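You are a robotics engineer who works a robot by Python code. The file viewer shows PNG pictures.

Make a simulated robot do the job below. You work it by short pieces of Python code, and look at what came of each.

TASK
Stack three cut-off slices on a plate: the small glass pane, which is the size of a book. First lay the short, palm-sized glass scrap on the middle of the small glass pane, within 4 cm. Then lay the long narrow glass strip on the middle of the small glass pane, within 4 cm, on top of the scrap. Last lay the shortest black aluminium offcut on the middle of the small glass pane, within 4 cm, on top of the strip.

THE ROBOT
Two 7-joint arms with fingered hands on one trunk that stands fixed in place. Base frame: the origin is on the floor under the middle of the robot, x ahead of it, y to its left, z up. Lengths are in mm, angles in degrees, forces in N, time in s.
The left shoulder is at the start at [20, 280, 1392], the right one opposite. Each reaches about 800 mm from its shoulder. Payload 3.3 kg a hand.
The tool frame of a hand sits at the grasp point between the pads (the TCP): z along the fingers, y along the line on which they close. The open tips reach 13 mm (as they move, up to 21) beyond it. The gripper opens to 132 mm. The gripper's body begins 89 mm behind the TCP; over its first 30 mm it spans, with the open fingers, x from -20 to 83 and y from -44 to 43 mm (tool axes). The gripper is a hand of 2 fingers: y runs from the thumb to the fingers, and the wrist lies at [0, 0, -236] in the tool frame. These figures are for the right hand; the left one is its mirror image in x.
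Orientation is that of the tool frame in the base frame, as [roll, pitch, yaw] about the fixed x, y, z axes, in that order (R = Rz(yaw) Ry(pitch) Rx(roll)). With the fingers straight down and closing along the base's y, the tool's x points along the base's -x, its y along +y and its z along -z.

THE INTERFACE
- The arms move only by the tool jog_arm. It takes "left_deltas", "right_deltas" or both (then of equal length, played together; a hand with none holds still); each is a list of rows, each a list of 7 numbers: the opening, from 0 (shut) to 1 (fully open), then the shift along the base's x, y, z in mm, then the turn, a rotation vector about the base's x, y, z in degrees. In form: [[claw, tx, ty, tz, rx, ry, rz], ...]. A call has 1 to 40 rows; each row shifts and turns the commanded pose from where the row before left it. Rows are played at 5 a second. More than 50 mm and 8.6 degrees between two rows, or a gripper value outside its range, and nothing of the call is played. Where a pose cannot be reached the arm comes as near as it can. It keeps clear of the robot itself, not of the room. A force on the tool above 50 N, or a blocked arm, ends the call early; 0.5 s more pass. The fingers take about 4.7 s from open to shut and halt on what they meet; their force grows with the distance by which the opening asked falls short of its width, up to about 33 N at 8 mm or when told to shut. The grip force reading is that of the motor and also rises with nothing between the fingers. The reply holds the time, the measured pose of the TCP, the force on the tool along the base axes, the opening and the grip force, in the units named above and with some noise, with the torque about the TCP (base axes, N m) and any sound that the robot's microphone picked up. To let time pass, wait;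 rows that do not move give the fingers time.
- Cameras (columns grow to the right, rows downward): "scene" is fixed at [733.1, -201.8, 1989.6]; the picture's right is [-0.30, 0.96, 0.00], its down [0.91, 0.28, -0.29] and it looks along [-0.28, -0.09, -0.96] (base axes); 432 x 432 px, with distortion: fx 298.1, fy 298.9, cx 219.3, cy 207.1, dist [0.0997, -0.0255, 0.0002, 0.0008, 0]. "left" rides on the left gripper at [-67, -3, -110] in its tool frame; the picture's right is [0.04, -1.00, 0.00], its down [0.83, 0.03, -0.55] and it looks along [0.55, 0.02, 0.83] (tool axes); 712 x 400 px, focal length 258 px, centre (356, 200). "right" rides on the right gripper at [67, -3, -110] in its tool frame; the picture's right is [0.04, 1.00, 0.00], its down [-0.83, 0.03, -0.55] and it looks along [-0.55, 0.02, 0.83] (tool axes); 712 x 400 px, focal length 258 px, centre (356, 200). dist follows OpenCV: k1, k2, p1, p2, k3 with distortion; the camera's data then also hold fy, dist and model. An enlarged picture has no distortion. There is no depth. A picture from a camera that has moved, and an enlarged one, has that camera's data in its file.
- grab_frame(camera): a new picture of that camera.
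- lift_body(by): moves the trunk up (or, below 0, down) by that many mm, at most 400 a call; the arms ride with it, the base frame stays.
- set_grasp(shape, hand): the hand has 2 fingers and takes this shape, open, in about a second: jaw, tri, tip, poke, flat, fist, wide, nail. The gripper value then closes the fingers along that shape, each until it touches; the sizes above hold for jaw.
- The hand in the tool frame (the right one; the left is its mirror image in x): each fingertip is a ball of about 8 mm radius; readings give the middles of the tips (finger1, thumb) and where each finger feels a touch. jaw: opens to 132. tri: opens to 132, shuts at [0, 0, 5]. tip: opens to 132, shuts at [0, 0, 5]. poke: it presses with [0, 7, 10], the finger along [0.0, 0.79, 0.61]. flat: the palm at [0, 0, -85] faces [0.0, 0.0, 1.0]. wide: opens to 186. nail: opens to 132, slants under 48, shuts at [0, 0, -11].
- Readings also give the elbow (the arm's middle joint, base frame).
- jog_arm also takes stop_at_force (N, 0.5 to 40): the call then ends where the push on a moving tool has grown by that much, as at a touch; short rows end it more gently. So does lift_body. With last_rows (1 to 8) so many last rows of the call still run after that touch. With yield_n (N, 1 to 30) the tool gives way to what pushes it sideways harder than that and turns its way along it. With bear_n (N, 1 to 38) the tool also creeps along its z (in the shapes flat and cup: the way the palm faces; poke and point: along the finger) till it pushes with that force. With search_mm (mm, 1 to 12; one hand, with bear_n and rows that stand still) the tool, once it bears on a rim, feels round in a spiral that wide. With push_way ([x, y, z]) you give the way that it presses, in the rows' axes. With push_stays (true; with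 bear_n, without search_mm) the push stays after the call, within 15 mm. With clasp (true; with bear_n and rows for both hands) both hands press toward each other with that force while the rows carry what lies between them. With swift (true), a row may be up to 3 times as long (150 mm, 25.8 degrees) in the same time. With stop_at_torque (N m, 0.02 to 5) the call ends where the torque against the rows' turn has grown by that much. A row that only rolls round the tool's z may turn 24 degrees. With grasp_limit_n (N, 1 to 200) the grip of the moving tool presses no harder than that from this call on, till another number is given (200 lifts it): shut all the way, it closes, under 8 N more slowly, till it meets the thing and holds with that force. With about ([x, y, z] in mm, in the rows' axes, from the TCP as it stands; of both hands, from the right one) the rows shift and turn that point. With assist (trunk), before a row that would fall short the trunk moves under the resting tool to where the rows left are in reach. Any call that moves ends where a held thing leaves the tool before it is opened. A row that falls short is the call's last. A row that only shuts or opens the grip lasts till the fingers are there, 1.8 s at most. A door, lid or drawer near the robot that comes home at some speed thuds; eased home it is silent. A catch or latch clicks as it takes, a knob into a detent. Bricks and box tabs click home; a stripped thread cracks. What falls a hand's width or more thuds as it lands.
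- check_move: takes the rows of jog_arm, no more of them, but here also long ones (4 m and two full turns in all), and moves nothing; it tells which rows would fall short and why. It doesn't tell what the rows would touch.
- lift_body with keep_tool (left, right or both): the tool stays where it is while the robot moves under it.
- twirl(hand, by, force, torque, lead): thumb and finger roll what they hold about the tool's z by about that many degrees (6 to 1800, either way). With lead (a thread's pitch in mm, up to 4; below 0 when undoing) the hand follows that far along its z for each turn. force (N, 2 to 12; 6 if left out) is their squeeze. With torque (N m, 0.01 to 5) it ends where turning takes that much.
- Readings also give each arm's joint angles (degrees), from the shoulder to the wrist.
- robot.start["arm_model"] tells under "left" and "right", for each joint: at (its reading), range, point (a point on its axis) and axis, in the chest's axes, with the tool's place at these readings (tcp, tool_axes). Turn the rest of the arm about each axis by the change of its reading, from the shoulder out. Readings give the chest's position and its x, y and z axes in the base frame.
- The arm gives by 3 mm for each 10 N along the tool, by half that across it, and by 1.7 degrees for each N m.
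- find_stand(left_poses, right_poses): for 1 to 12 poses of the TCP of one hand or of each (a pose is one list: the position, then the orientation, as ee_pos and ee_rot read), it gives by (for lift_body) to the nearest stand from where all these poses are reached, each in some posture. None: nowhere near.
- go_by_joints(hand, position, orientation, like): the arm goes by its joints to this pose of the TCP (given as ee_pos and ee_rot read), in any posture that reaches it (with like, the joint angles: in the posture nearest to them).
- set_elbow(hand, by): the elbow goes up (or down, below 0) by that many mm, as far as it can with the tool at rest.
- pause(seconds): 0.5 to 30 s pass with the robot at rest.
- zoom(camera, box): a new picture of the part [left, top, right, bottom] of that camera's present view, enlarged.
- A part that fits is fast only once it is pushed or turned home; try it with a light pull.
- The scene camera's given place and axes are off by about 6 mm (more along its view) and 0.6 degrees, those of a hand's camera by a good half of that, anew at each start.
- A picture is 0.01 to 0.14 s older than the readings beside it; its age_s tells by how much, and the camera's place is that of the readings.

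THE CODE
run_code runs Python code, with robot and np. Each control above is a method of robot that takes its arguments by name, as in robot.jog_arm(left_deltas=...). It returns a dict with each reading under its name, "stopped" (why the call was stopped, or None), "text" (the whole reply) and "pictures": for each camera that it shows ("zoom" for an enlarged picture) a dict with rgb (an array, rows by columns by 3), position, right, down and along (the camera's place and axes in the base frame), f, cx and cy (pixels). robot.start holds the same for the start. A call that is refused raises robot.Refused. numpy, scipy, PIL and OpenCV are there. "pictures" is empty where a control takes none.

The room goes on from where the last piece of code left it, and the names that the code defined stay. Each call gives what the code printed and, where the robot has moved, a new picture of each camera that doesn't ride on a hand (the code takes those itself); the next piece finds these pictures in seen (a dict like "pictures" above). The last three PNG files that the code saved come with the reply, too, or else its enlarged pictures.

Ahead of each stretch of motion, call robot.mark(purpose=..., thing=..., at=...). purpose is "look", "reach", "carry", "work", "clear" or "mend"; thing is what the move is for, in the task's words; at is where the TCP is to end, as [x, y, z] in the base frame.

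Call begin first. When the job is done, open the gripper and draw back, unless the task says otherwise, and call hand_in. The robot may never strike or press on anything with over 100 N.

Request:
begin()

```text
The code runs in /workdir/runs/start0.
t: 0.0
left_ee_pos: [453.9, 278.1, 1005.4]
left_ee_rot: [180.0, 0.1, -180.0]
left_ft_force: [1.1, 0.8, -1.1]
left_wrist_torque: [-0.02, 0.01, -0.01]
left_finger_gap: 131.8
left_gripper_force: 0.1
left_shape: jaw
left_fingertips: [[0.3, 73.7, 4.9], [-0.2, -75.6, 4.5]]
left_joint angles: [30.8, 0.8, -1.9, 84.3, 3.8, -114.9, 87.7]
left_elbow: [190.5, 285.5, 1157.1]
right_ee_pos: [324.1, -341.4, 986.6]
right_ee_rot: [179.9, -0.1, -179.9]
right_ft_force: [0.1, 0.1, -0.3]
right_wrist_torque: [0.03, 0.02, 0.03]
right_finger_gap: 131.8
right_gripper_force: 0.0
right_shape: jaw
right_fingertips: [[0.2, 73.8, 4.3], [0.1, -73.5, 4.8]]
right_joint angles: [83.2, 53.0, -105.5, 110.6, -71.6, -11.3, 56.3]
right_elbow: [215.9, -499.9, 1358.4]
trunk travel left (down, up): [-673.0, 88.0]
chest position: [5.3, -0.5, 1391.6]
chest axes: [[1.0, 0.0, -0.0048], [0.0, 1.0, 0.0009], [0.0048, -0.0009, 1.0]]
at 0 s; pictures: scene
```

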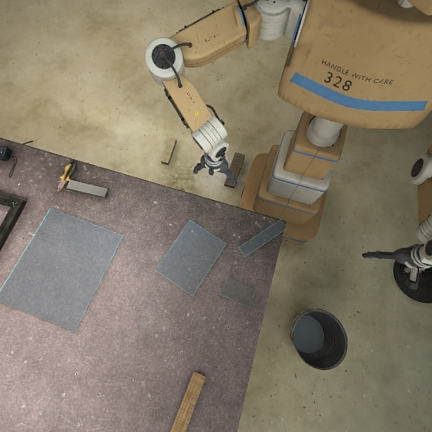

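```python
from PIL import Image
import cv2
print(robot.start.keys())
print(robot.start['arm_model'])
def save(p,name): Image.fromarray(np.asarray(p['rgb']).astype(np.uint8)).save(name)
def info(p): return {k:(v if k!='rgb' else np.asarray(v).shape) for k,v in p.items()}
z0=robot.zoom(camera='scene',box=[0,0,432,432])['pictures']['zoom']; save(z0,'z0.png'); print(info(z0))
z1=robot.zoom(camera='scene',box=[140,170,300,330])['pictures']['zoom']; save(z1,'z1.png'); print(info(z1))
z2=robot.zoom(camera='scene',box=[0,120,150,270])['pictures']['zoom']; save(z2,'z2.png'); print(info(z2))
```

```text
dict_keys(['stopped', 'text', 't', 'left_ee_pos', 'left_ee_rot', 'left_ft_force', 'left_wrist_torque', 'left_finger_gap', 'left_gripper_force', 'left_shape', 'left_fingertips', 'left_joint angles', 'left_elbow', 'right_ee_pos', 'right_ee_rot', 'right_ft_force', 'right_wrist_torque', 'right_finger_gap', 'right_gripper_force', 'right_shape', 'right_fingertips', 'right_joint angles', 'right_elbow', 'trunk travel left (down, up)', 'chest position', 'chest axes', 'pictures', 'arm_model'])
{'left': {'at': [30.79, 0.78, -1.85, 84.27, 3.84, -114.86, 87.7], 'range': [[-66.0, 170.0], [-23.0, 147.0], [-147.0, 147.0], [2.0, 144.0], [-84.0, 84.0], [-115.0, 115.0], [-172.0, 172.0]], 'point': [[15.0, 215.4, 0.8], [15.0, 281.4, 0.7], [60.0, 282.6, -74.2], [189.2, 284.3, -234.3], [380.3, 278.7, -175.5], [444.3, 281.3, -145.3], [444.7, 281.3, -200.3]], 'axis': [[0.0, -1.0, 0.0009], [0.8572, 0.0005, 0.515], [-0.5149, -0.0128, 0.8571], [-0.0207, -0.9994, -0.0274], [-0.4268, -0.016, 0.9042], [0.0399, -0.9992, 0.0012], [-0.0074, 0.0009, 1.0]], 'slides': [False, False, False, False, False, False, False], 'tcp': [446.0, 281.1, -381.6], 'tool_axes': [[-1.0, 0.0001, -0.0074], [0.0002, 1.0, -0.0009], [0.0074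, -0.0009, -1.0]]}, 'right': {'at': [83.18, 52.98, -105.48, 110.56, -71.56, -11.25, 56.34], 'range': [[-66.0, 170.0], [-23.0, 147.0], [-147.0, 147.0], [2.0, 144.0], [-84.0, 84.0], [-115.0, 115.0], [-172.0, 172.0]], 'point': [[15.0, -212.9, 1.1], [15.0, -279.0, 1.2], [67.3, -348.7, -4.8], [210.0, -495.1, -28.8], [327.5, -347.4, -95.0], [316.5, -339.8, -164.6], [316.9, -339.9, -219.6]], 'axis': [[0.0, -1.0, 0.0009], [-0.1151, -0.0009, -0.9934], [0.5981, -0.7985, -0.0686], [0.3226, 0.1615, 0.9326], [0.8177, -0.5439, -0.1887], [0.5543, 0.8323, 0.0032], [0.0073, -0.001, -1.0]], 'slides': [False, False, False, False, False, False, False], 'tcp': [318.2, -340.1, -400.9], 'tool_axes': [[-1.0, 0.0, -0.0073], [0.0, 1.0, -0.001], [0.0073, -0.001, -1.0]]}}
{'position': array([ 733.1, -201.8, 1989.6]), 'right': array([-0.2956,  0.9553,  0.    ]), 'down': array([ 0.9137,  0.2828, -0.2919]), 'along': array([-0.2788, -0.0863, -0.9565]), 'f': 310.7, 'cx': 219.3, 'cy': 207.7, 'age_s': 0.096, 'rgb': (432, 432, 3)}
{'position': array([ 733.1, -201.8, 1989.6]), 'right': array([-0.2956,  0.9553,  0.    ]), 'down': array([ 0.9137,  0.2828, -0.2919]), 'along': array([-0.2788, -0.0863, -0.9565]), 'f': 811.7, 'cx': 214.3, 'cy': 102.0, 'age_s': 0.096, 'rgb': (432, 432, 3)}
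{'position': array([ 733.1, -201.8, 1989.6]), 'right': array([-0.2956,  0.9553,  0.    ]), 'down': array([ 0.9137,  0.2828, -0.2919]), 'along': array([-0.2788, -0.0863, -0.9565]), 'f': 870.1, 'cx': 623.0, 'cy': 250.4, 'age_s': 0.096, 'rgb': (432, 432, 3)}
at 0 s; pictures: z0.png, z1.png, z2.png
```

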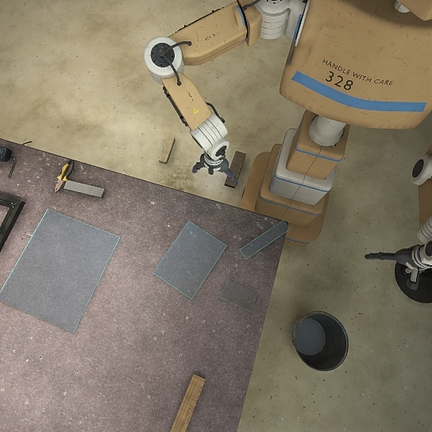

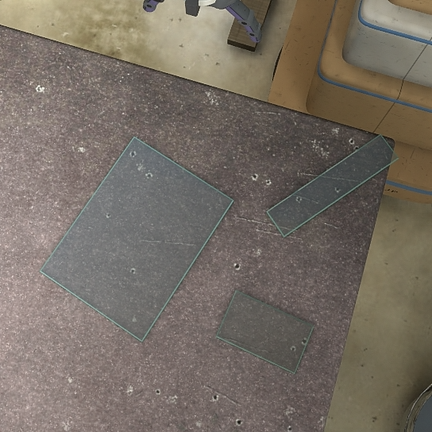

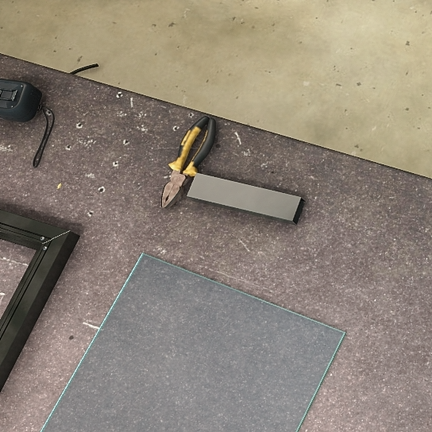

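```python
def zoom(cam,box,name=None,scale=2):
    p=robot.zoom(camera=cam,box=box)['pictures']['zoom']
    if name:
        im=Image.fromarray(np.asarray(p['rgb']).astype(np.uint8))
        im.resize((im.width*scale,im.height*scale),Image.LANCZOS).save(name)
    return p
z3=zoom('scene',[150,115,260,225],'z3.png')
r0=robot.grab_frame(camera='right')['pictures']['right']; save(r0,'r0.png'); print(info(r0))
l0=robot.grab_frame(camera='left')['pictures']['left']; save(l0,'l0.png'); print(info(l0))
```

```text
{'position': array([ 259.5, -344. , 1095.2]), 'right': array([-0.0403,  0.9992,  0.0015]), 'down': array([0.8335, 0.0327, 0.5517]), 'along': array([ 0.5512,  0.0236, -0.834 ]), 'f': 257.8, 'cx': 356.0, 'cy': 200.0, 'age_s': 0.095, 'rgb': (400, 712, 3)}
{'position': array([ 520.8,  275.5, 1113.9]), 'right': array([-0.0424, -0.9991, -0.0014]), 'down': array([-0.8333,  0.0346,  0.5517]), 'along': array([-0.5513,  0.0246, -0.834 ]), 'f': 257.8, 'cx': 356.0, 'cy': 200.0, 'age_s': 0.08, 'rgb': (400, 712, 3)}
at 0 s; pictures: z3.png, r0.png, l0.png
```

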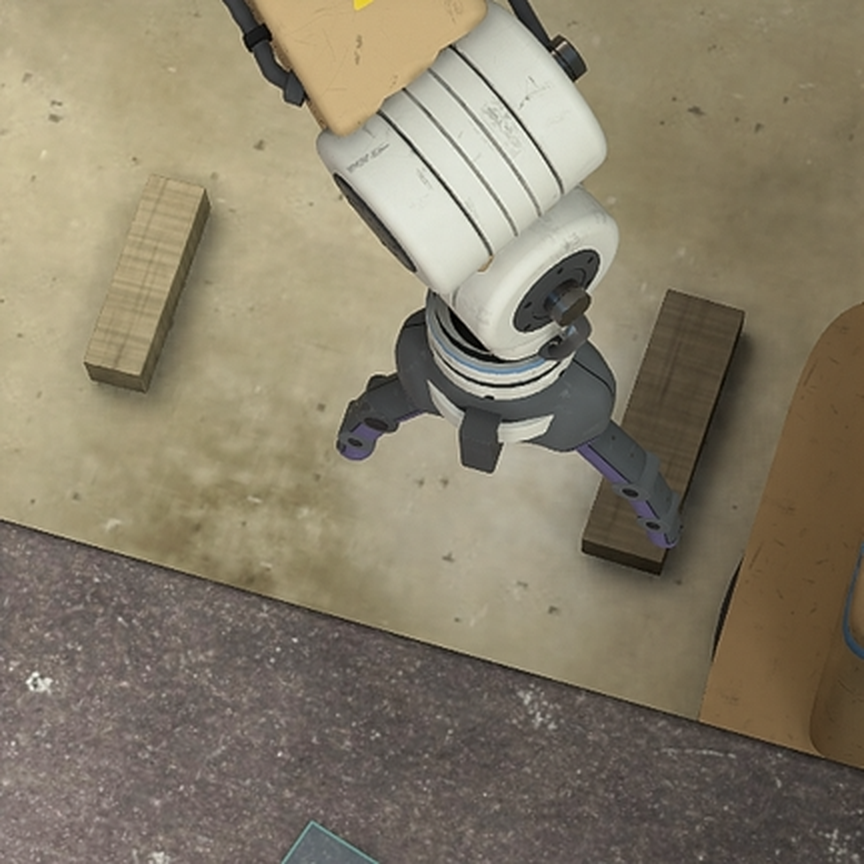

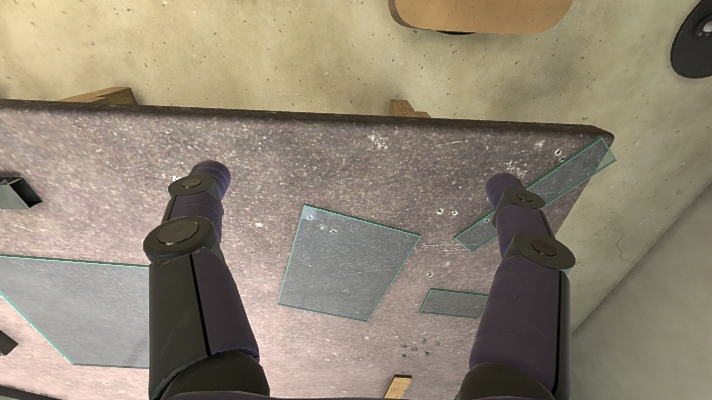

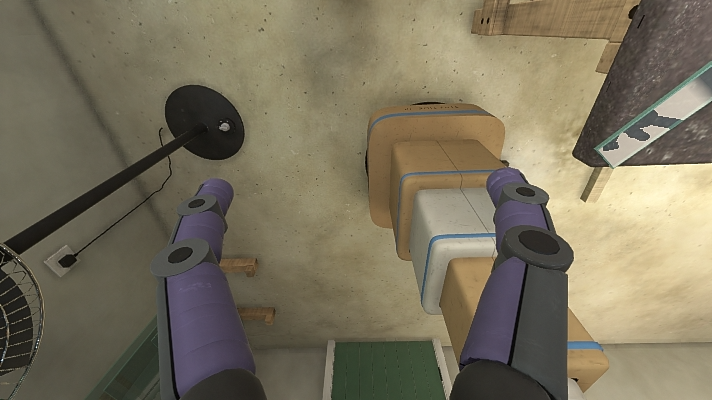

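```python
ra=zoom('right',[260,180,440,340],'ra.png'); print(info(ra))
rb=zoom('right',[0,130,200,400],'rb.png'); print(info(rb))
rc=zoom('right',[400,110,640,350],'rc.png'); print(info(rc))
```

```text
{'position': array([ 259.5, -344. , 1095.2]), 'right': array([-0.0403,  0.9992,  0.0015]), 'down': array([0.8335, 0.0327, 0.5517]), 'along': array([ 0.5512,  0.0236, -0.834 ]), 'f': 644.5, 'cx': 371.0, 'cy': 50.0, 'age_s': 0.095, 'rgb': (400, 712, 3)}
{'position': array([ 259.5, -344. , 1095.2]), 'right': array([-0.0403,  0.9992,  0.0015]), 'down': array([0.8335, 0.0327, 0.5517]), 'along': array([ 0.5512,  0.0236, -0.834 ]), 'f': 381.9, 'cx': 527.4, 'cy': 103.7, 'age_s': 0.095, 'rgb': (400, 712, 3)}
{'position': array([ 259.5, -344. , 1095.2]), 'right': array([-0.0403,  0.9992,  0.0015]), 'down': array([0.8335, 0.0327, 0.5517]), 'along': array([ 0.5512,  0.0236, -0.834 ]), 'f': 429.6, 'cx': 118.7, 'cy': 150.0, 'age_s': 0.095, 'rgb': (400, 712, 3)}
at 0 s; pictures: ra.png, rb.png, rc.png
```

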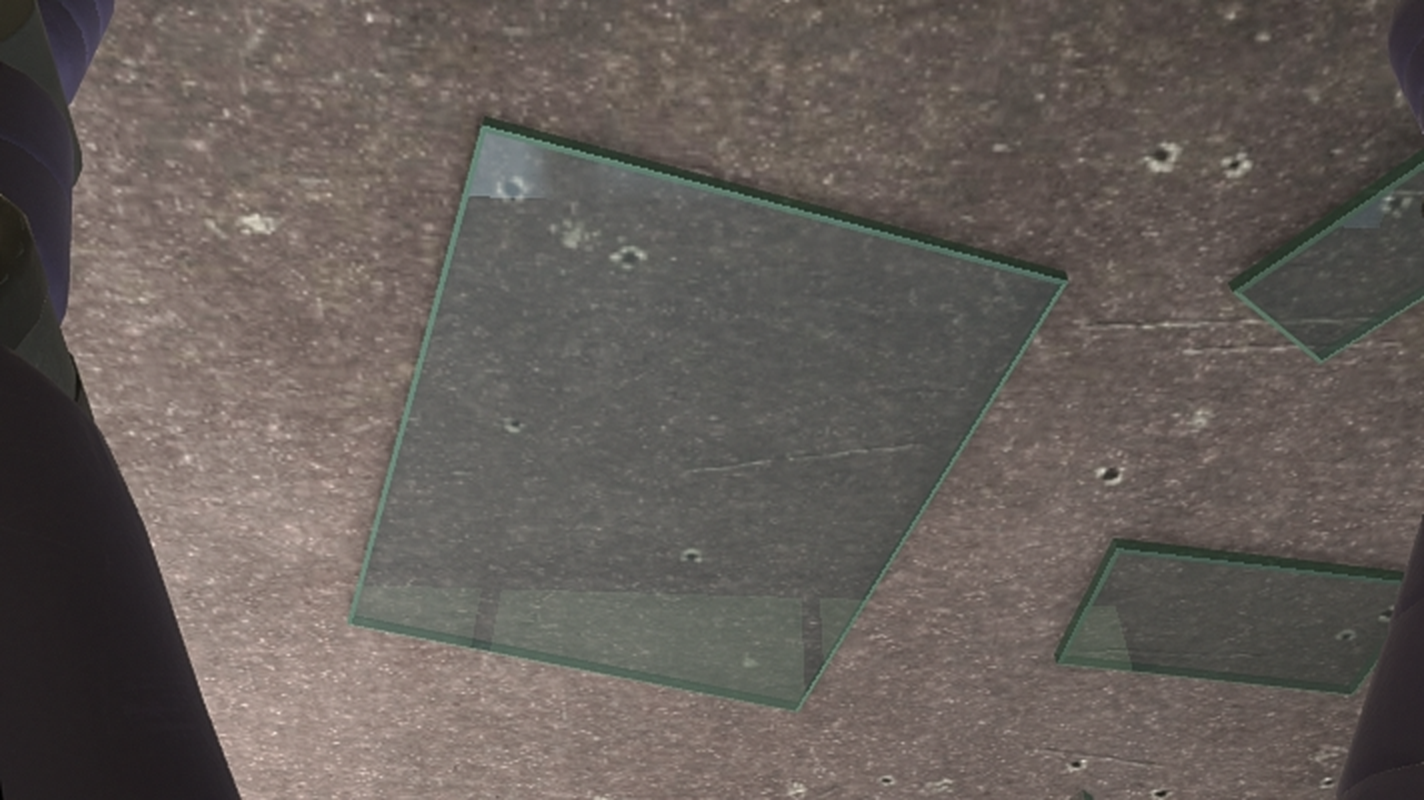

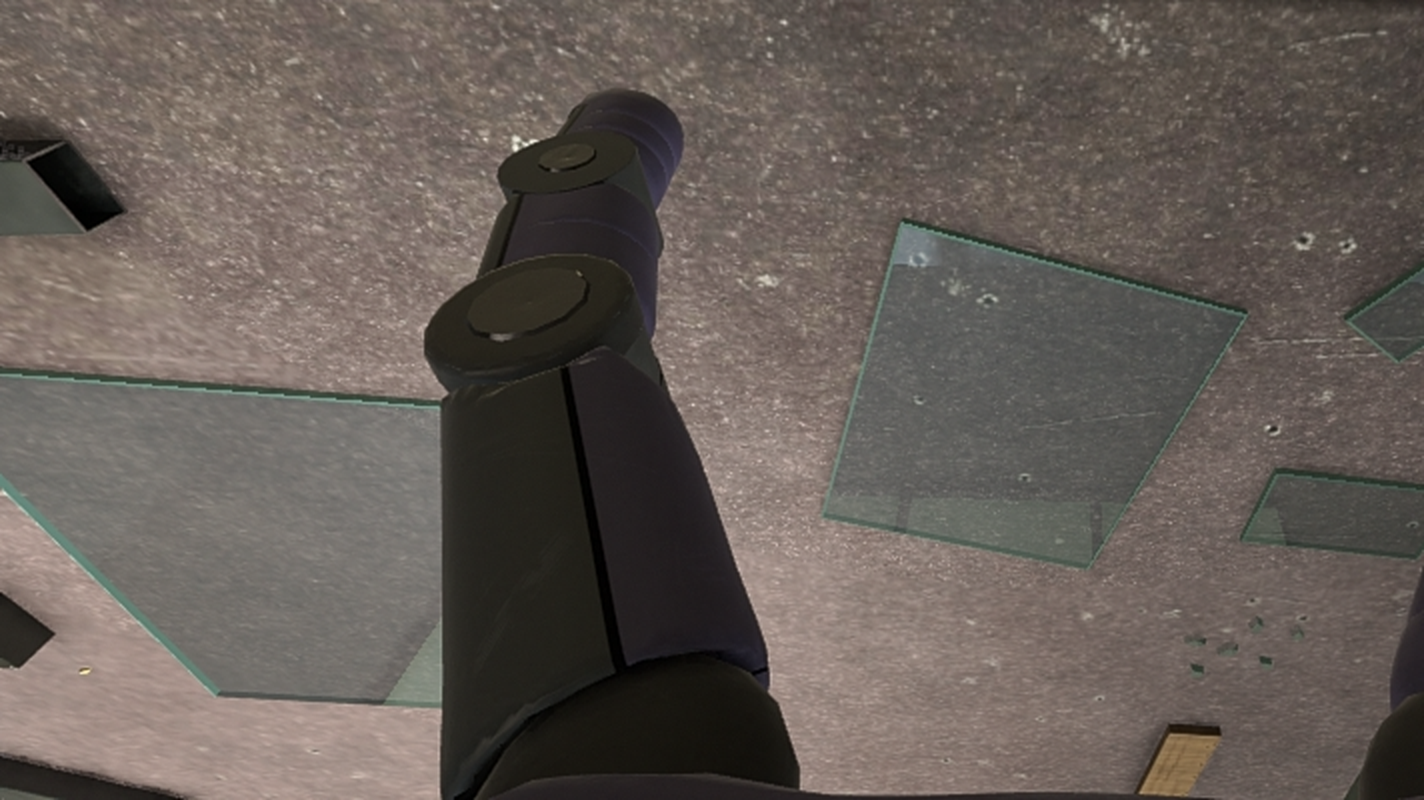

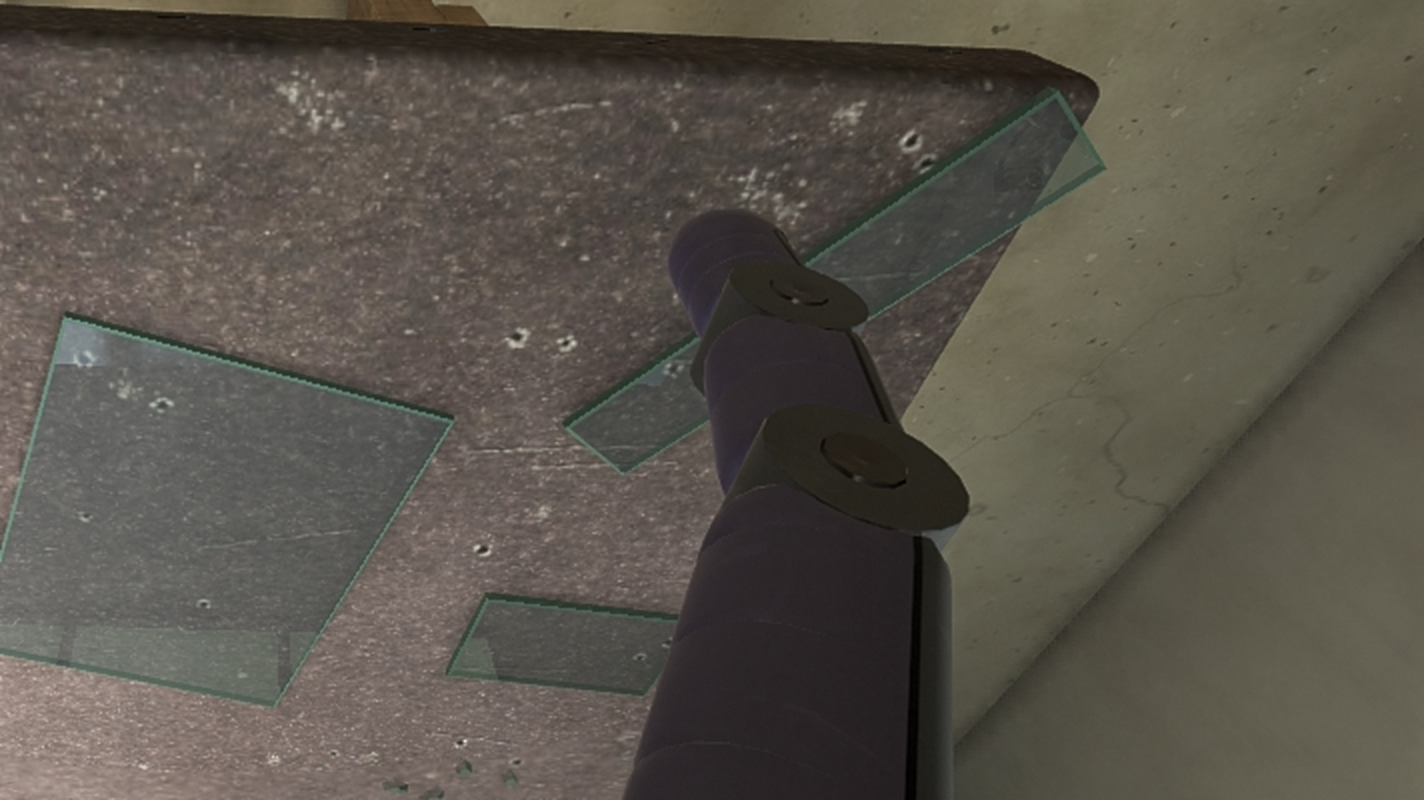

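```python
sa=zoom('scene',[205,250,277,322],'sa.png'); print(info(sa))
sb=zoom('scene',[226,200,298,272],'sb.png'); print(info(sb))
sc=zoom('scene',[46,148,118,220],'sc.png'); print(info(sc))
def ray(p,u,v):
    d=np.array(p['along'])+np.array(p['right'])*(u-p['cx'])/p['f']+np.array(p['down'])*(v-p['cy'])/p['f']
    return np.array(p['position'],float),d/np.linalg.norm(d)
def tri(*rs):
    A=np.zeros((3,3));b=np.zeros(3)
    for o,d in rs:
        M=np.eye(3)-np.outer(d,d);A+=M;b+=M@o
    x=np.linalg.solve(A,b)
    return x.round(1),[round(float(np.linalg.norm(np.cross(x-o,d))),1) for o,d in rs]
def onz(p,u,v,z):
    o,d=ray(p,u,v);return o+d*(z-o[2])/d[2]
def proj(p,X):
    d=np.array(X,float)-p['position'];z=d@p['along']
    return np.array([p['cx']+p['f']*(d@p['right'])/z,p['cy']+p['f']*(d@p['down'])/z])
for a,b in [((135,137),(484,126)),((233,202),(1066,281)),((143,341),(797,708)),((41,272),(350,622)),((267,211),(1233,290)),((285,237),(1322,361)),((236,291),(1115,547)),((216,337),(1057,661)),((296,373),(1352,693))]:
    print(tri(ray(z1,*a),ray(ra,b[0]/2,b[1]/2)))
for a,b in [((383,134),(1058,93)),((398,159),(1105,167))]:
    print(tri(ray(z1,*a),ray(rc,b[0]/2,b[1]/2)))
print(tri(ray(z1,383,134),ray(l0,612,167)),tri(ray(z1,398,159),ray(l0,596,150)))
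```

```text
{'position': array([ 733.1, -201.8, 1989.6]), 'right': array([-0.2956,  0.9553,  0.    ]), 'down': array([ 0.9137,  0.2828, -0.2919]), 'along': array([-0.2788, -0.0863, -0.9565]), 'f': 1799.2, 'cx': 85.8, 'cy': -253.5, 'age_s': 0.096, 'rgb': (432, 432, 3)}
{'position': array([ 733.1, -201.8, 1989.6]), 'right': array([-0.2956,  0.9553,  0.    ]), 'down': array([ 0.9137,  0.2828, -0.2919]), 'along': array([-0.2788, -0.0863, -0.9565]), 'f': 1801.3, 'cx': -40.2, 'cy': 42.7, 'age_s': 0.096, 'rgb': (432, 432, 3)}
{'position': array([ 733.1, -201.8, 1989.6]), 'right': array([-0.2956,  0.9553,  0.    ]), 'down': array([ 0.9137,  0.2828, -0.2919]), 'along': array([-0.2788, -0.0863, -0.9565]), 'f': 1817.4, 'cx': 1034.3, 'cy': 354.3, 'age_s': 0.096, 'rgb': (432, 432, 3)}
(array([ 472.6, -409. ,  790.6]), [0.0, 0.0])
(array([ 523.5, -234.8,  792.9]), [2.7, 2.7])
(array([ 751.7, -301.4,  795.7]), [0.0, 0.0])
(array([ 704.3, -474.6,  793.4]), [1.2, 1.2])
(array([ 522. , -183.5,  796.3]), [2.1, 2.1])
(array([ 550.8, -147.6,  796.6]), [2.3, 2.3])
(array([ 646.4, -194.4,  795.7]), [1.6, 1.6])
(array([ 715.6, -203.2,  796.1]), [1.4, 1.4])
(array([728.7, -83. , 798.4]), [1.0, 1.0])
(array([356.8, -48.6, 799. ]), [2.5, 2.5])
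(array([385.8, -16.3, 798.6]), [4.8, 4.8])
(array([359.8, -50.8, 809.3]), [2.3, 2.3]) (array([387.2, -19.7, 808.2]), [5.3, 5.3])
at 0 s; pictures: sa.png, sb.png, sc.png
```

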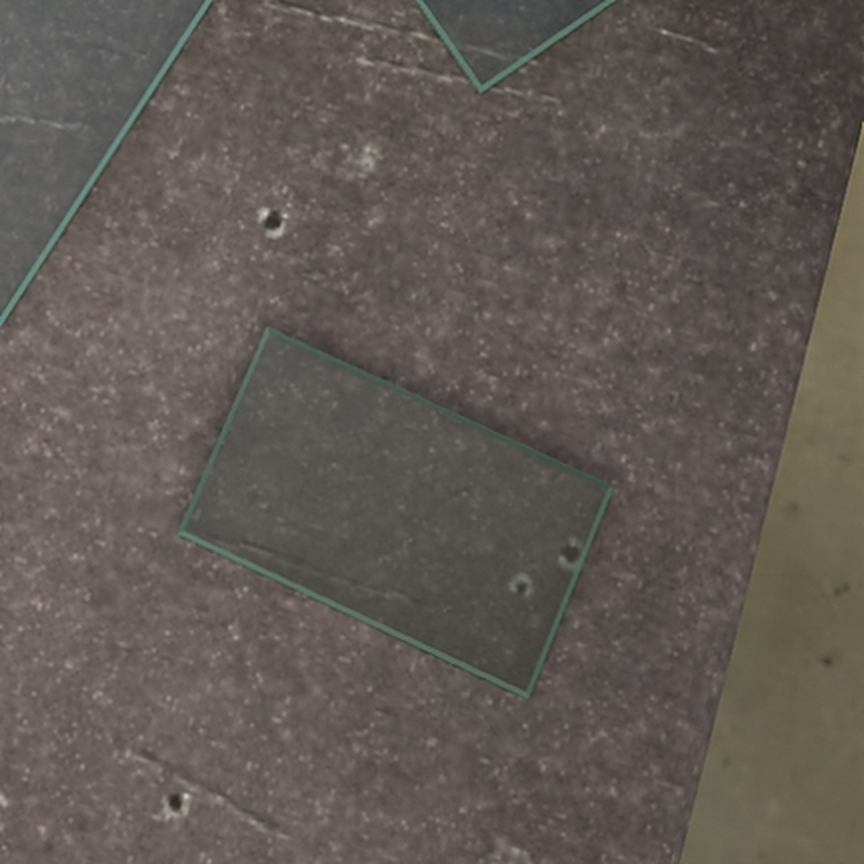

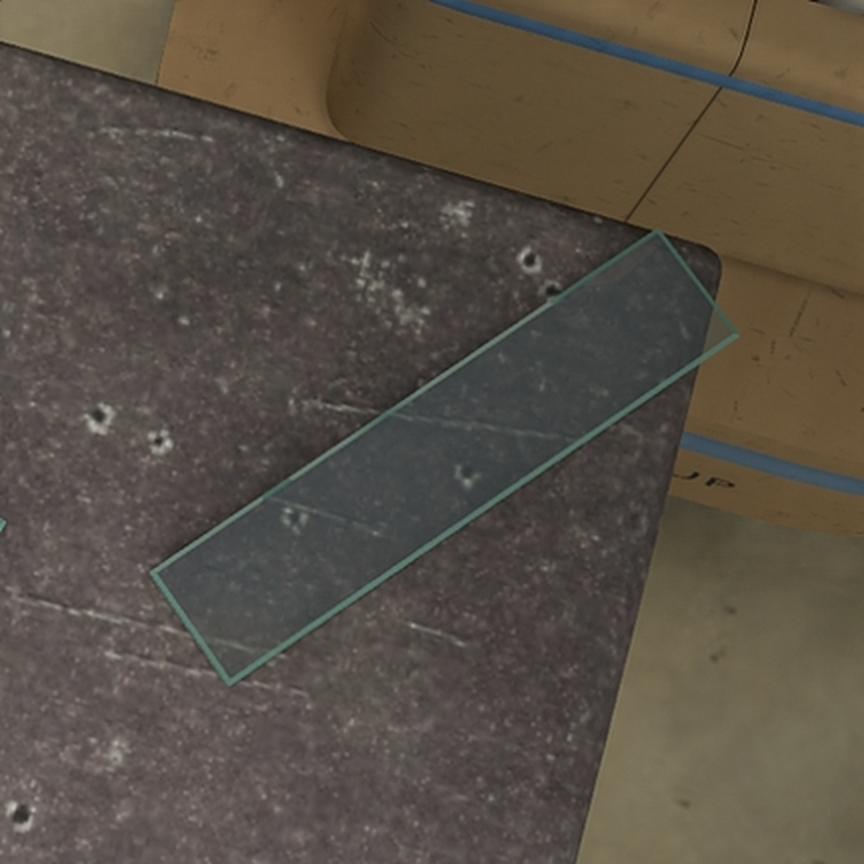

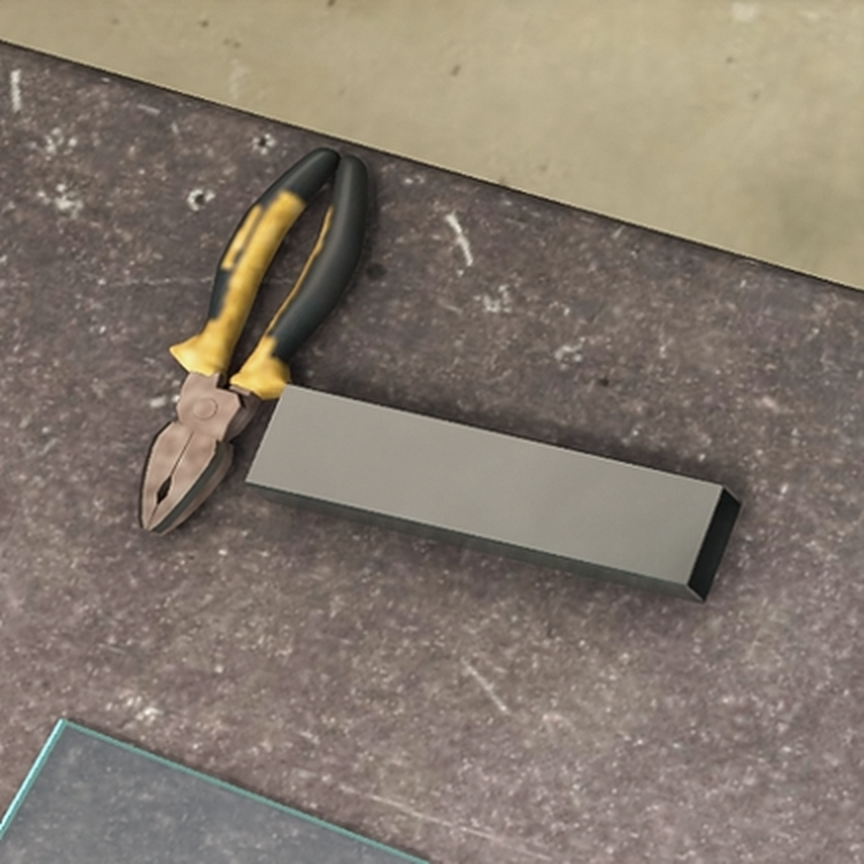

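```python
np.set_printoptions(precision=1,suppress=True)
def quad(p,pts,z,s=1):
    P=np.array([onz(p,u/s,v/s,z) for u,v in pts]);E=np.roll(P,-1,0)-P
    print(P,'\n centre',P.mean(0),'len',np.linalg.norm(E,axis=1),'ang',np.degrees(np.arctan2(E[:,1],E[:,0])));return P
print('scrap');quad(sa,[(268,327),(612,488),(529,697),(180,533)],796,2)
print('strip');quad(sb,[(151,573),(658,230),(739,336),(230,686)],796,2)
print('pane');quad(z1,[(135,137),(233,202),(143,341),(41,272)],795)
quad(ra,[(484,126),(1066,281),(797,708),(350,622)],795,2)
for a,b in [((722,485),(26,160)),((687,585),(87,231)),((741,502),(65,141)),((705,602),(125,211))]:
    print(tri(ray(sc,a[0]/2,a[1]/2),ray(rb,b[0]/2,b[1]/2)))
print('offcut');quad(sc,[(287,384),(722,485),(687,585),(246,482)],815,2)
print('other',onz(rb,54/2,633/2,790),onz(rb,0,590/2,810),onz(rb,180/2,797/2,790),onz(rb,0,755/2,790))
rd=zoom('right',[0,310,120,400],'rd.png')
sd=zoom('scene',[0,280,150,432],'sd.png')
le=zoom('left',[560,0,712,200],'le.png')
```

```text
scrap
[[ 645.7 -196.2  796. ]
 [ 661.4  -76.6  796. ]
 [ 730.3  -84.9  796. ]
 [ 715.4 -204.5  796. ]] 
 centre [ 688.2 -140.5  796. ] len [120.6  69.5 120.5  70.2] ang [ 82.6  -6.9 -97.1 173.2]
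strip
[[ 524.4 -185.8  796. ]
 [ 359.9  -52.8  796. ]
 [ 387.9  -17.7  796. ]
 [ 552.7 -150.6  796. ]] 
 centre [ 456.2 -101.7  796. ] len [211.6  44.9 211.6  45.2] ang [ 141.    51.4  -38.9 -128.7]
pane
[[ 473.6 -408.2  795. ]
 [ 524.8 -237.2  795. ]
 [ 751.7 -301.4  795. ]
 [ 704.5 -473.   795. ]] 
 centre [ 613.7 -355.   795. ] len [178.5 235.8 177.9 239.9] ang [  73.3  -15.8 -105.4  164.3]
[[ 469.6 -408.1  795. ]
 [ 520.8 -233.1  795. ]
 [ 752.7 -301.3  795. ]
 [ 702.2 -475.2  795. ]] 
 centre [ 611.3 -354.4  795. ] len [182.3 241.8 181.1 242.1] ang [  73.7  -16.4 -106.2  163.9]
(array([ 445.8, -782.2,  804.5]), [3.3, 3.3])
(array([ 483.2, -779.3,  805. ]), [3.6, 3.6])
(array([ 445.4, -781.6,  788.3]), [3.8, 3.8])
(array([ 483.5, -779.1,  787.9]), [3.7, 3.7])
offcut
[[ 461.  -933.7  815. ]
 [ 450.9 -774.5  815. ]
 [ 488.  -771.4  815. ]
 [ 498.3 -931.6  815. ]] 
 centre [ 474.6 -852.8  815. ] len [159.6  37.2 160.5  37.4] ang [  93.6    4.8  -86.3 -176.6]
other [  876.4 -1075.8   790. ] [  781.5 -1026.7   810. ] [ 1183.5 -1159.8   790. ] [ 1093.9 -1267.4   790. ]
at 0 s; pictures: rd.png, sd.png, le.png
```

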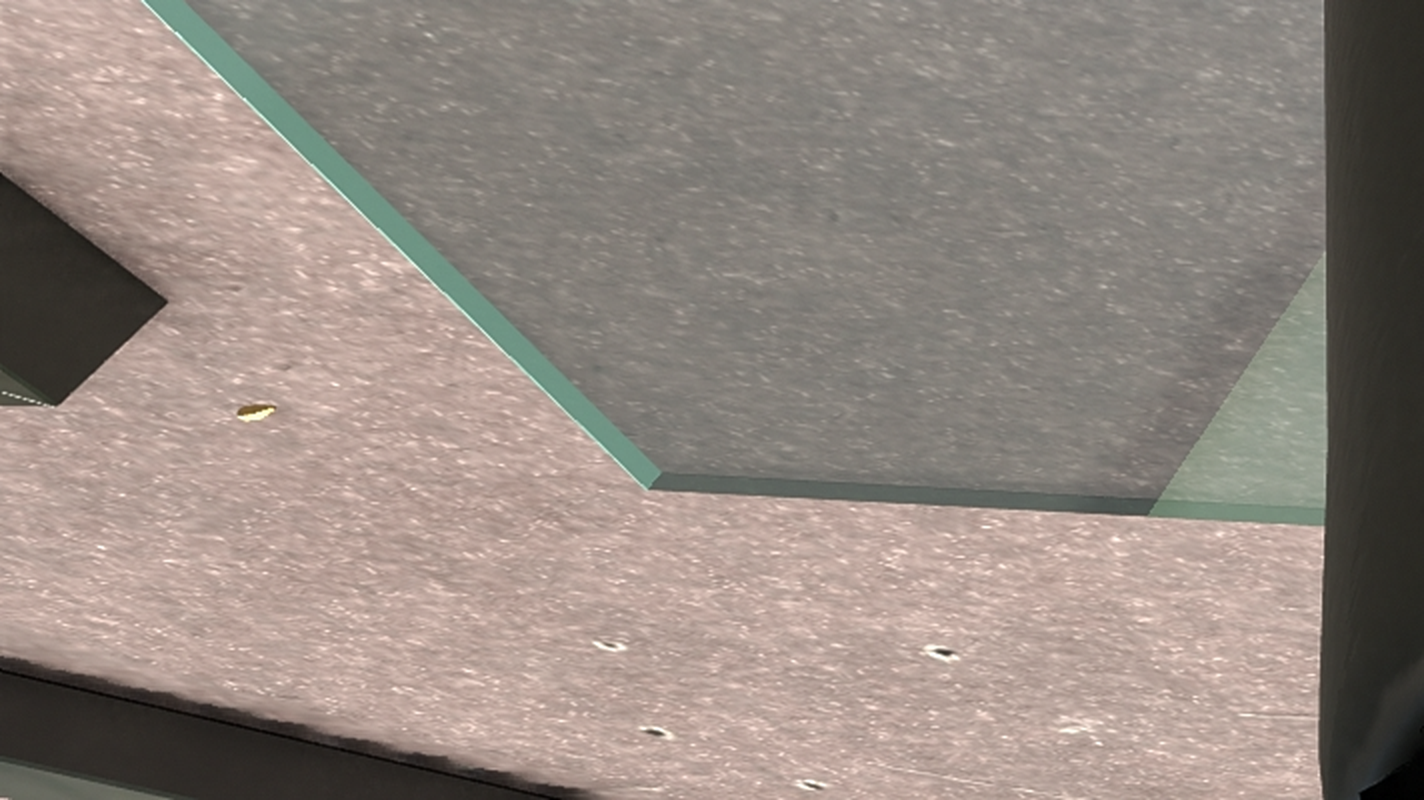

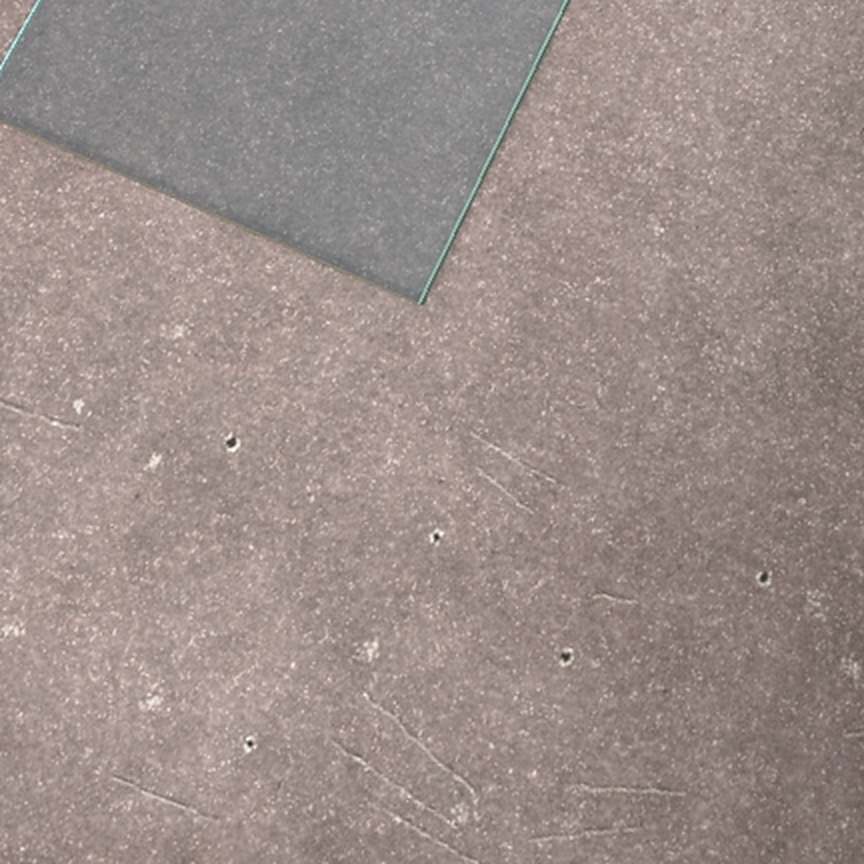

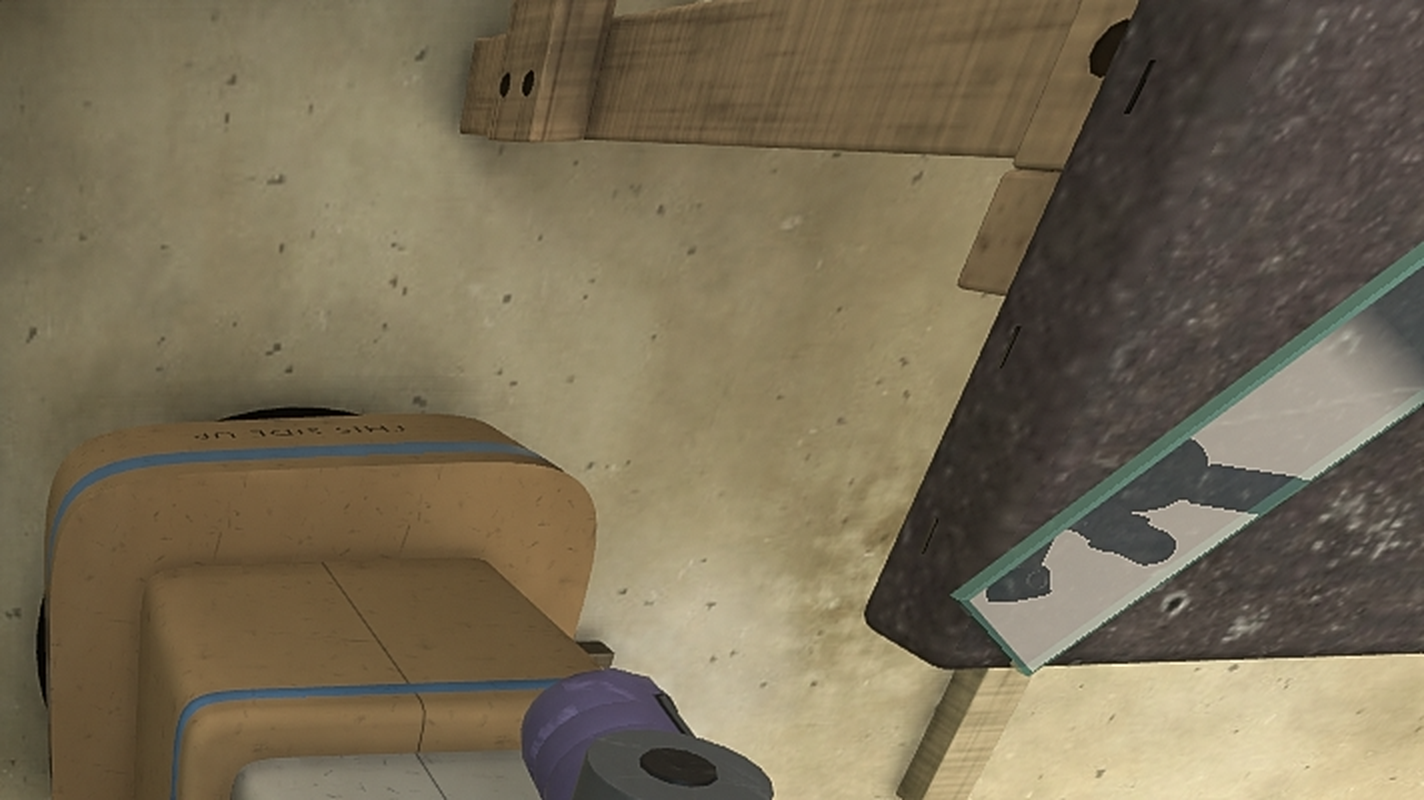

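```python
from scipy.spatial.transform import Rotation as Rot
def pose(x,y,z,turn): return [x,y,z,180,0,((180+turn+180)%360)-180]
for name,ps in {'scrap-97':[pose(688,-140,803,-97)],'scrap+83':[pose(688,-140,803,83)],
  'pane-97':[pose(612,-355,810,-97)],'pane83':[pose(612,-355,810,83)],'strip':[pose(456,-101,803,-38.7)],
  'off-86':[pose(473,-858,805,-86)],'off94':[pose(473,-858,805,94)],
  'all':[pose(688,-140,803,-97),pose(688,-140,860,-97),pose(612,-355,810,-97),pose(456,-101,803,-38.7),pose(473,-858,805,-86),pose(473,-858,860,-86)]}.items():
    try: print(name,robot.find_stand(right_poses=ps)['text'])
    except Exception as e: print(name,e)
t1=zoom('right',[418,275,490,325],'t1.png');print(info(t1))
t2=zoom('right',[440,205,512,255],'t2.png');print(info(t2))
```

```text
scrap-97 by: None
scrap+83 by: None
pane-97 by: None
pane83 by: None
strip by: -400.0
off-86 by: None
off94 by: None
all by: None
{'position': array([ 259.5, -344. , 1095.2]), 'right': array([-0.,  1.,  0.]), 'down': array([0.8, 0. , 0.6]), 'along': array([ 0.6,  0. , -0.8]), 'f': 2062.3, 'cx': -428.0, 'cy': -600.0, 'age_s': 0.095, 'rgb': (400, 712, 3)}
{'position': array([ 259.5, -344. , 1095.2]), 'right': array([-0.,  1.,  0.]), 'down': array([0.8, 0. , 0.6]), 'along': array([ 0.6,  0. , -0.8]), 'f': 2062.3, 'cx': -604.0, 'cy': -40.0, 'age_s': 0.095, 'rgb': (400, 712, 3)}
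at 0 s; pictures: scene, t1.png, t2.png
```

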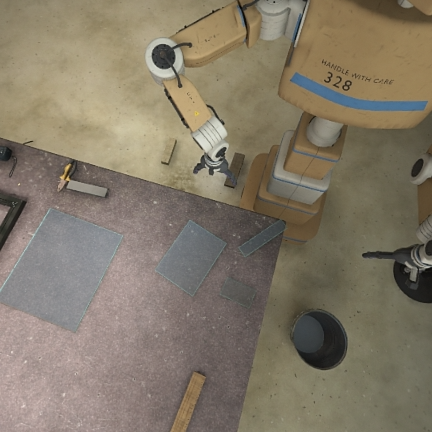

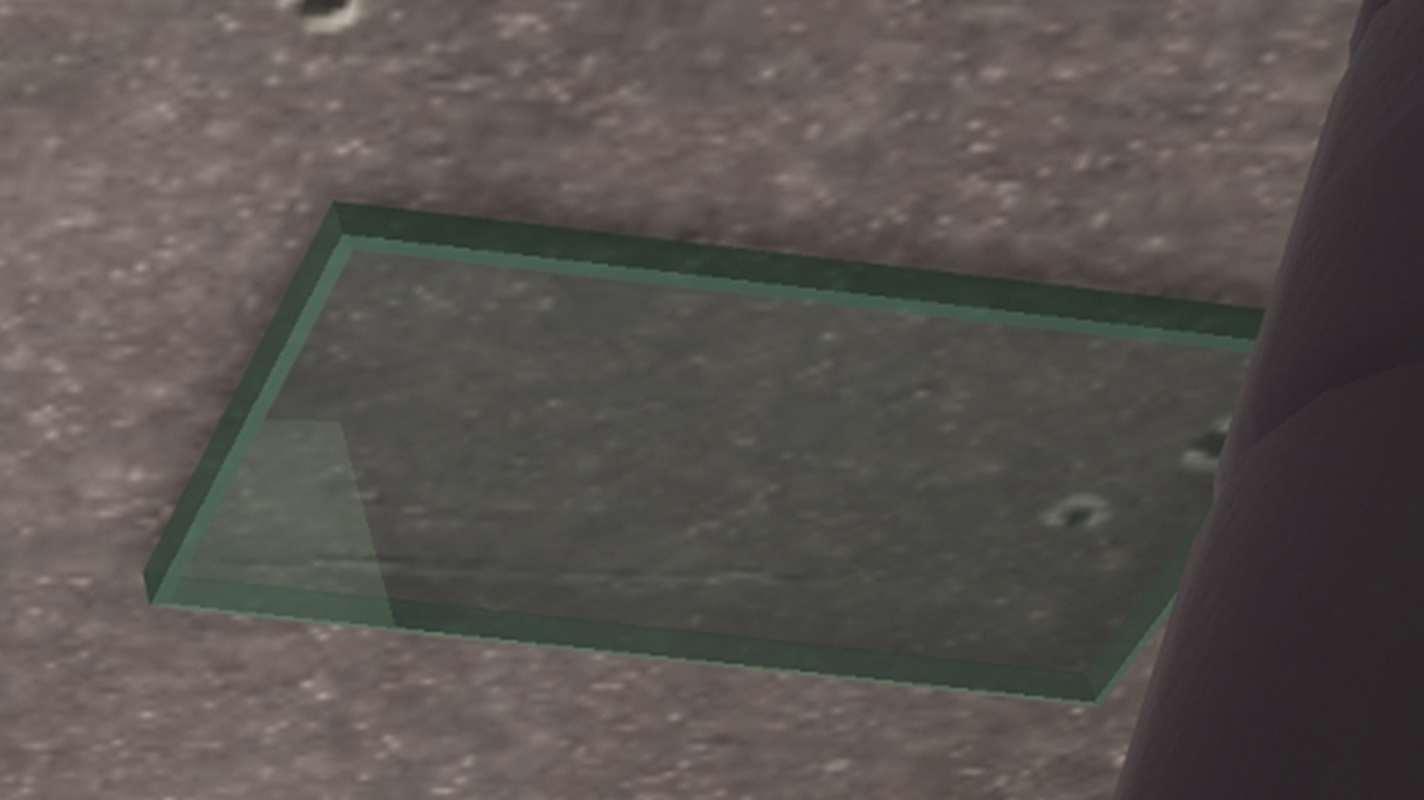

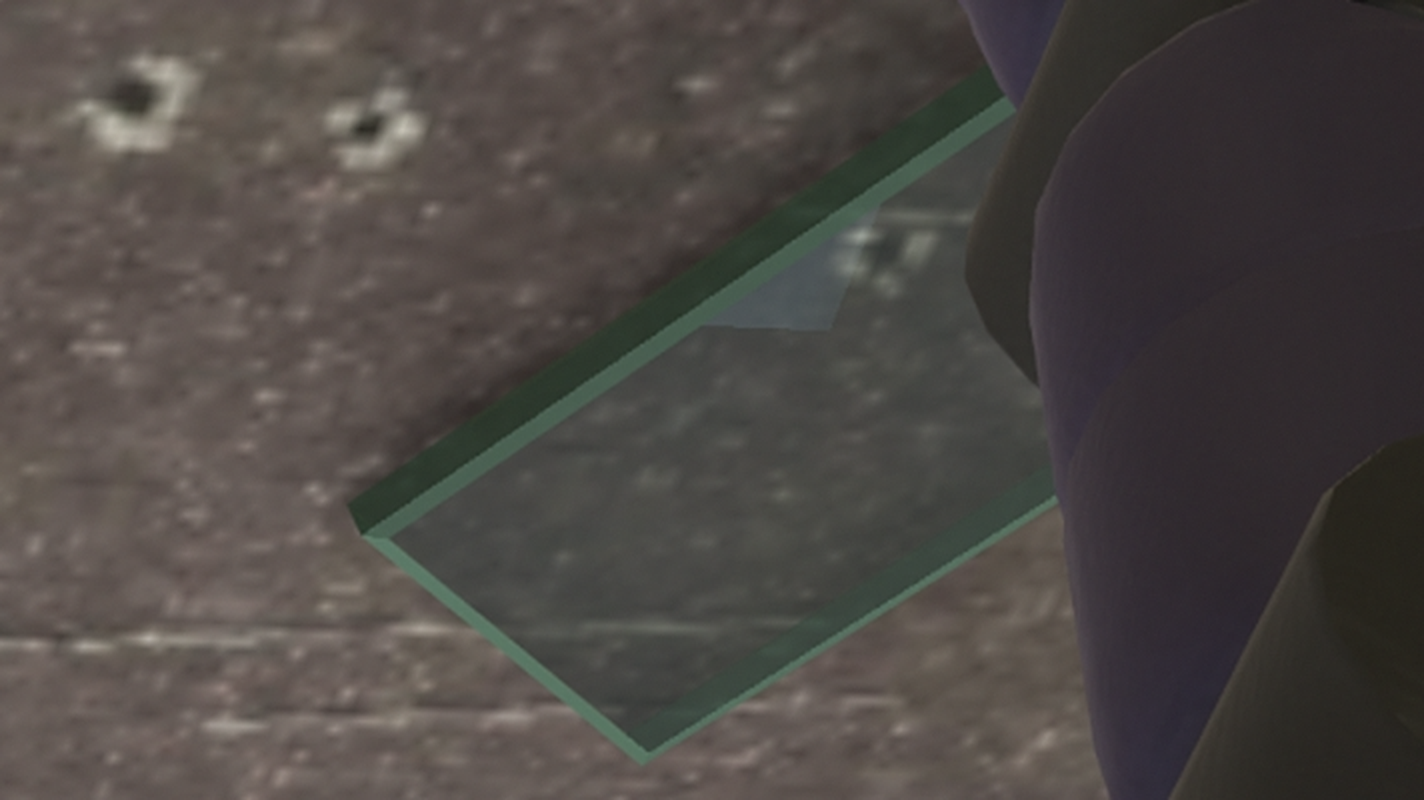

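```python
np.set_printoptions(precision=2,suppress=True)
def thick(p,bot,top,z=790,s=2):
    B=onz(p,bot[0]/s,bot[1]/s,z)
    hs=np.arange(0,40,0.05);e=[np.linalg.norm(proj(p,B+[0,0,h])-np.array(top)/s) for h in hs]
    return hs[np.argmin(e)],min(e)
print(thick(t1,(333,202),(342,236)),thick(t1,(143,570),(150,603)),thick(t2,(348,504),(362,536)),thick(rb,(65,141),(26,160)))
def Rtool(turn,tilt=0,az=0):
    # straight-down frame turned about z, then leaned so the fingers point toward azimuth az
    R0=Rot.from_euler('xyz',[180,0,180+turn],degrees=True)
    a=np.radians(az);ax=np.array([np.sin(a),-np.cos(a),0])
    return Rot.from_rotvec(ax*np.radians(tilt))*R0
def P(pos,R): return [float(v) for v in pos]+[float(v) for v in R.as_euler('xyz',degrees=True)]
def fs(ps,hand='right'):
    return robot.find_stand(**{hand+'_poses':ps})['by']
print(Rtool(0,30,0).as_matrix())
for x in [400,450,500,525,550,575,600]:
    print(x,fs([P([x,-280,803],Rtool(0))]))
for tilt in [10,20,30,40,50,60]:
    print(tilt,'scrap',[fs([P([688,-140,803],Rtool(t,tilt,az))]) for t,az in [(-7,-7),(-97,-7),(83,-7),(-97,83)]],'pane',[fs([P([612,-355,810],Rtool(t,tilt,-7))]) for t in (-7,-97)],'off',[fs([P([473,-858,805],Rtool(t,tilt,az))]) for t,az in [(-86,-86),(-86,-50)]])
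```

```text
(np.float64(4.5), np.float64(0.5412985626027933)) (np.float64(4.3500000000000005), np.float64(0.31682275497052487)) (np.float64(4.5), np.float64(0.6608541260664378)) (np.float64(15.9), np.float64(0.7440190432996064))
[[-0.87  0.    0.5 ]
 [ 0.    1.    0.  ]
 [-0.5   0.   -0.87]]
400 -100.0
450 -200.0
500 -400.0
525 -400.0
550 -400.0
575 -400.0
600 None
10 scrap [None, None, None, None] pane [-400.0, -400.0] off [None, None]
20 scrap [None, None, None, None] pane [-400.0, -400.0] off [None, None]
30 scrap [None, None, None, None] pane [-400.0, -400.0] off [None, None]
40 scrap [-500.0, -500.0, -500.0, None] pane [-300.0, -300.0] off [None, None]
50 scrap [-500.0, -500.0, -500.0, None] pane [-300.0, -300.0] off [None, -500.0]
60 scrap [-500.0, -500.0, -500.0, None] pane [-300.0, -300.0] off [None, -500.0]
at 0 s; pictures: scene
```

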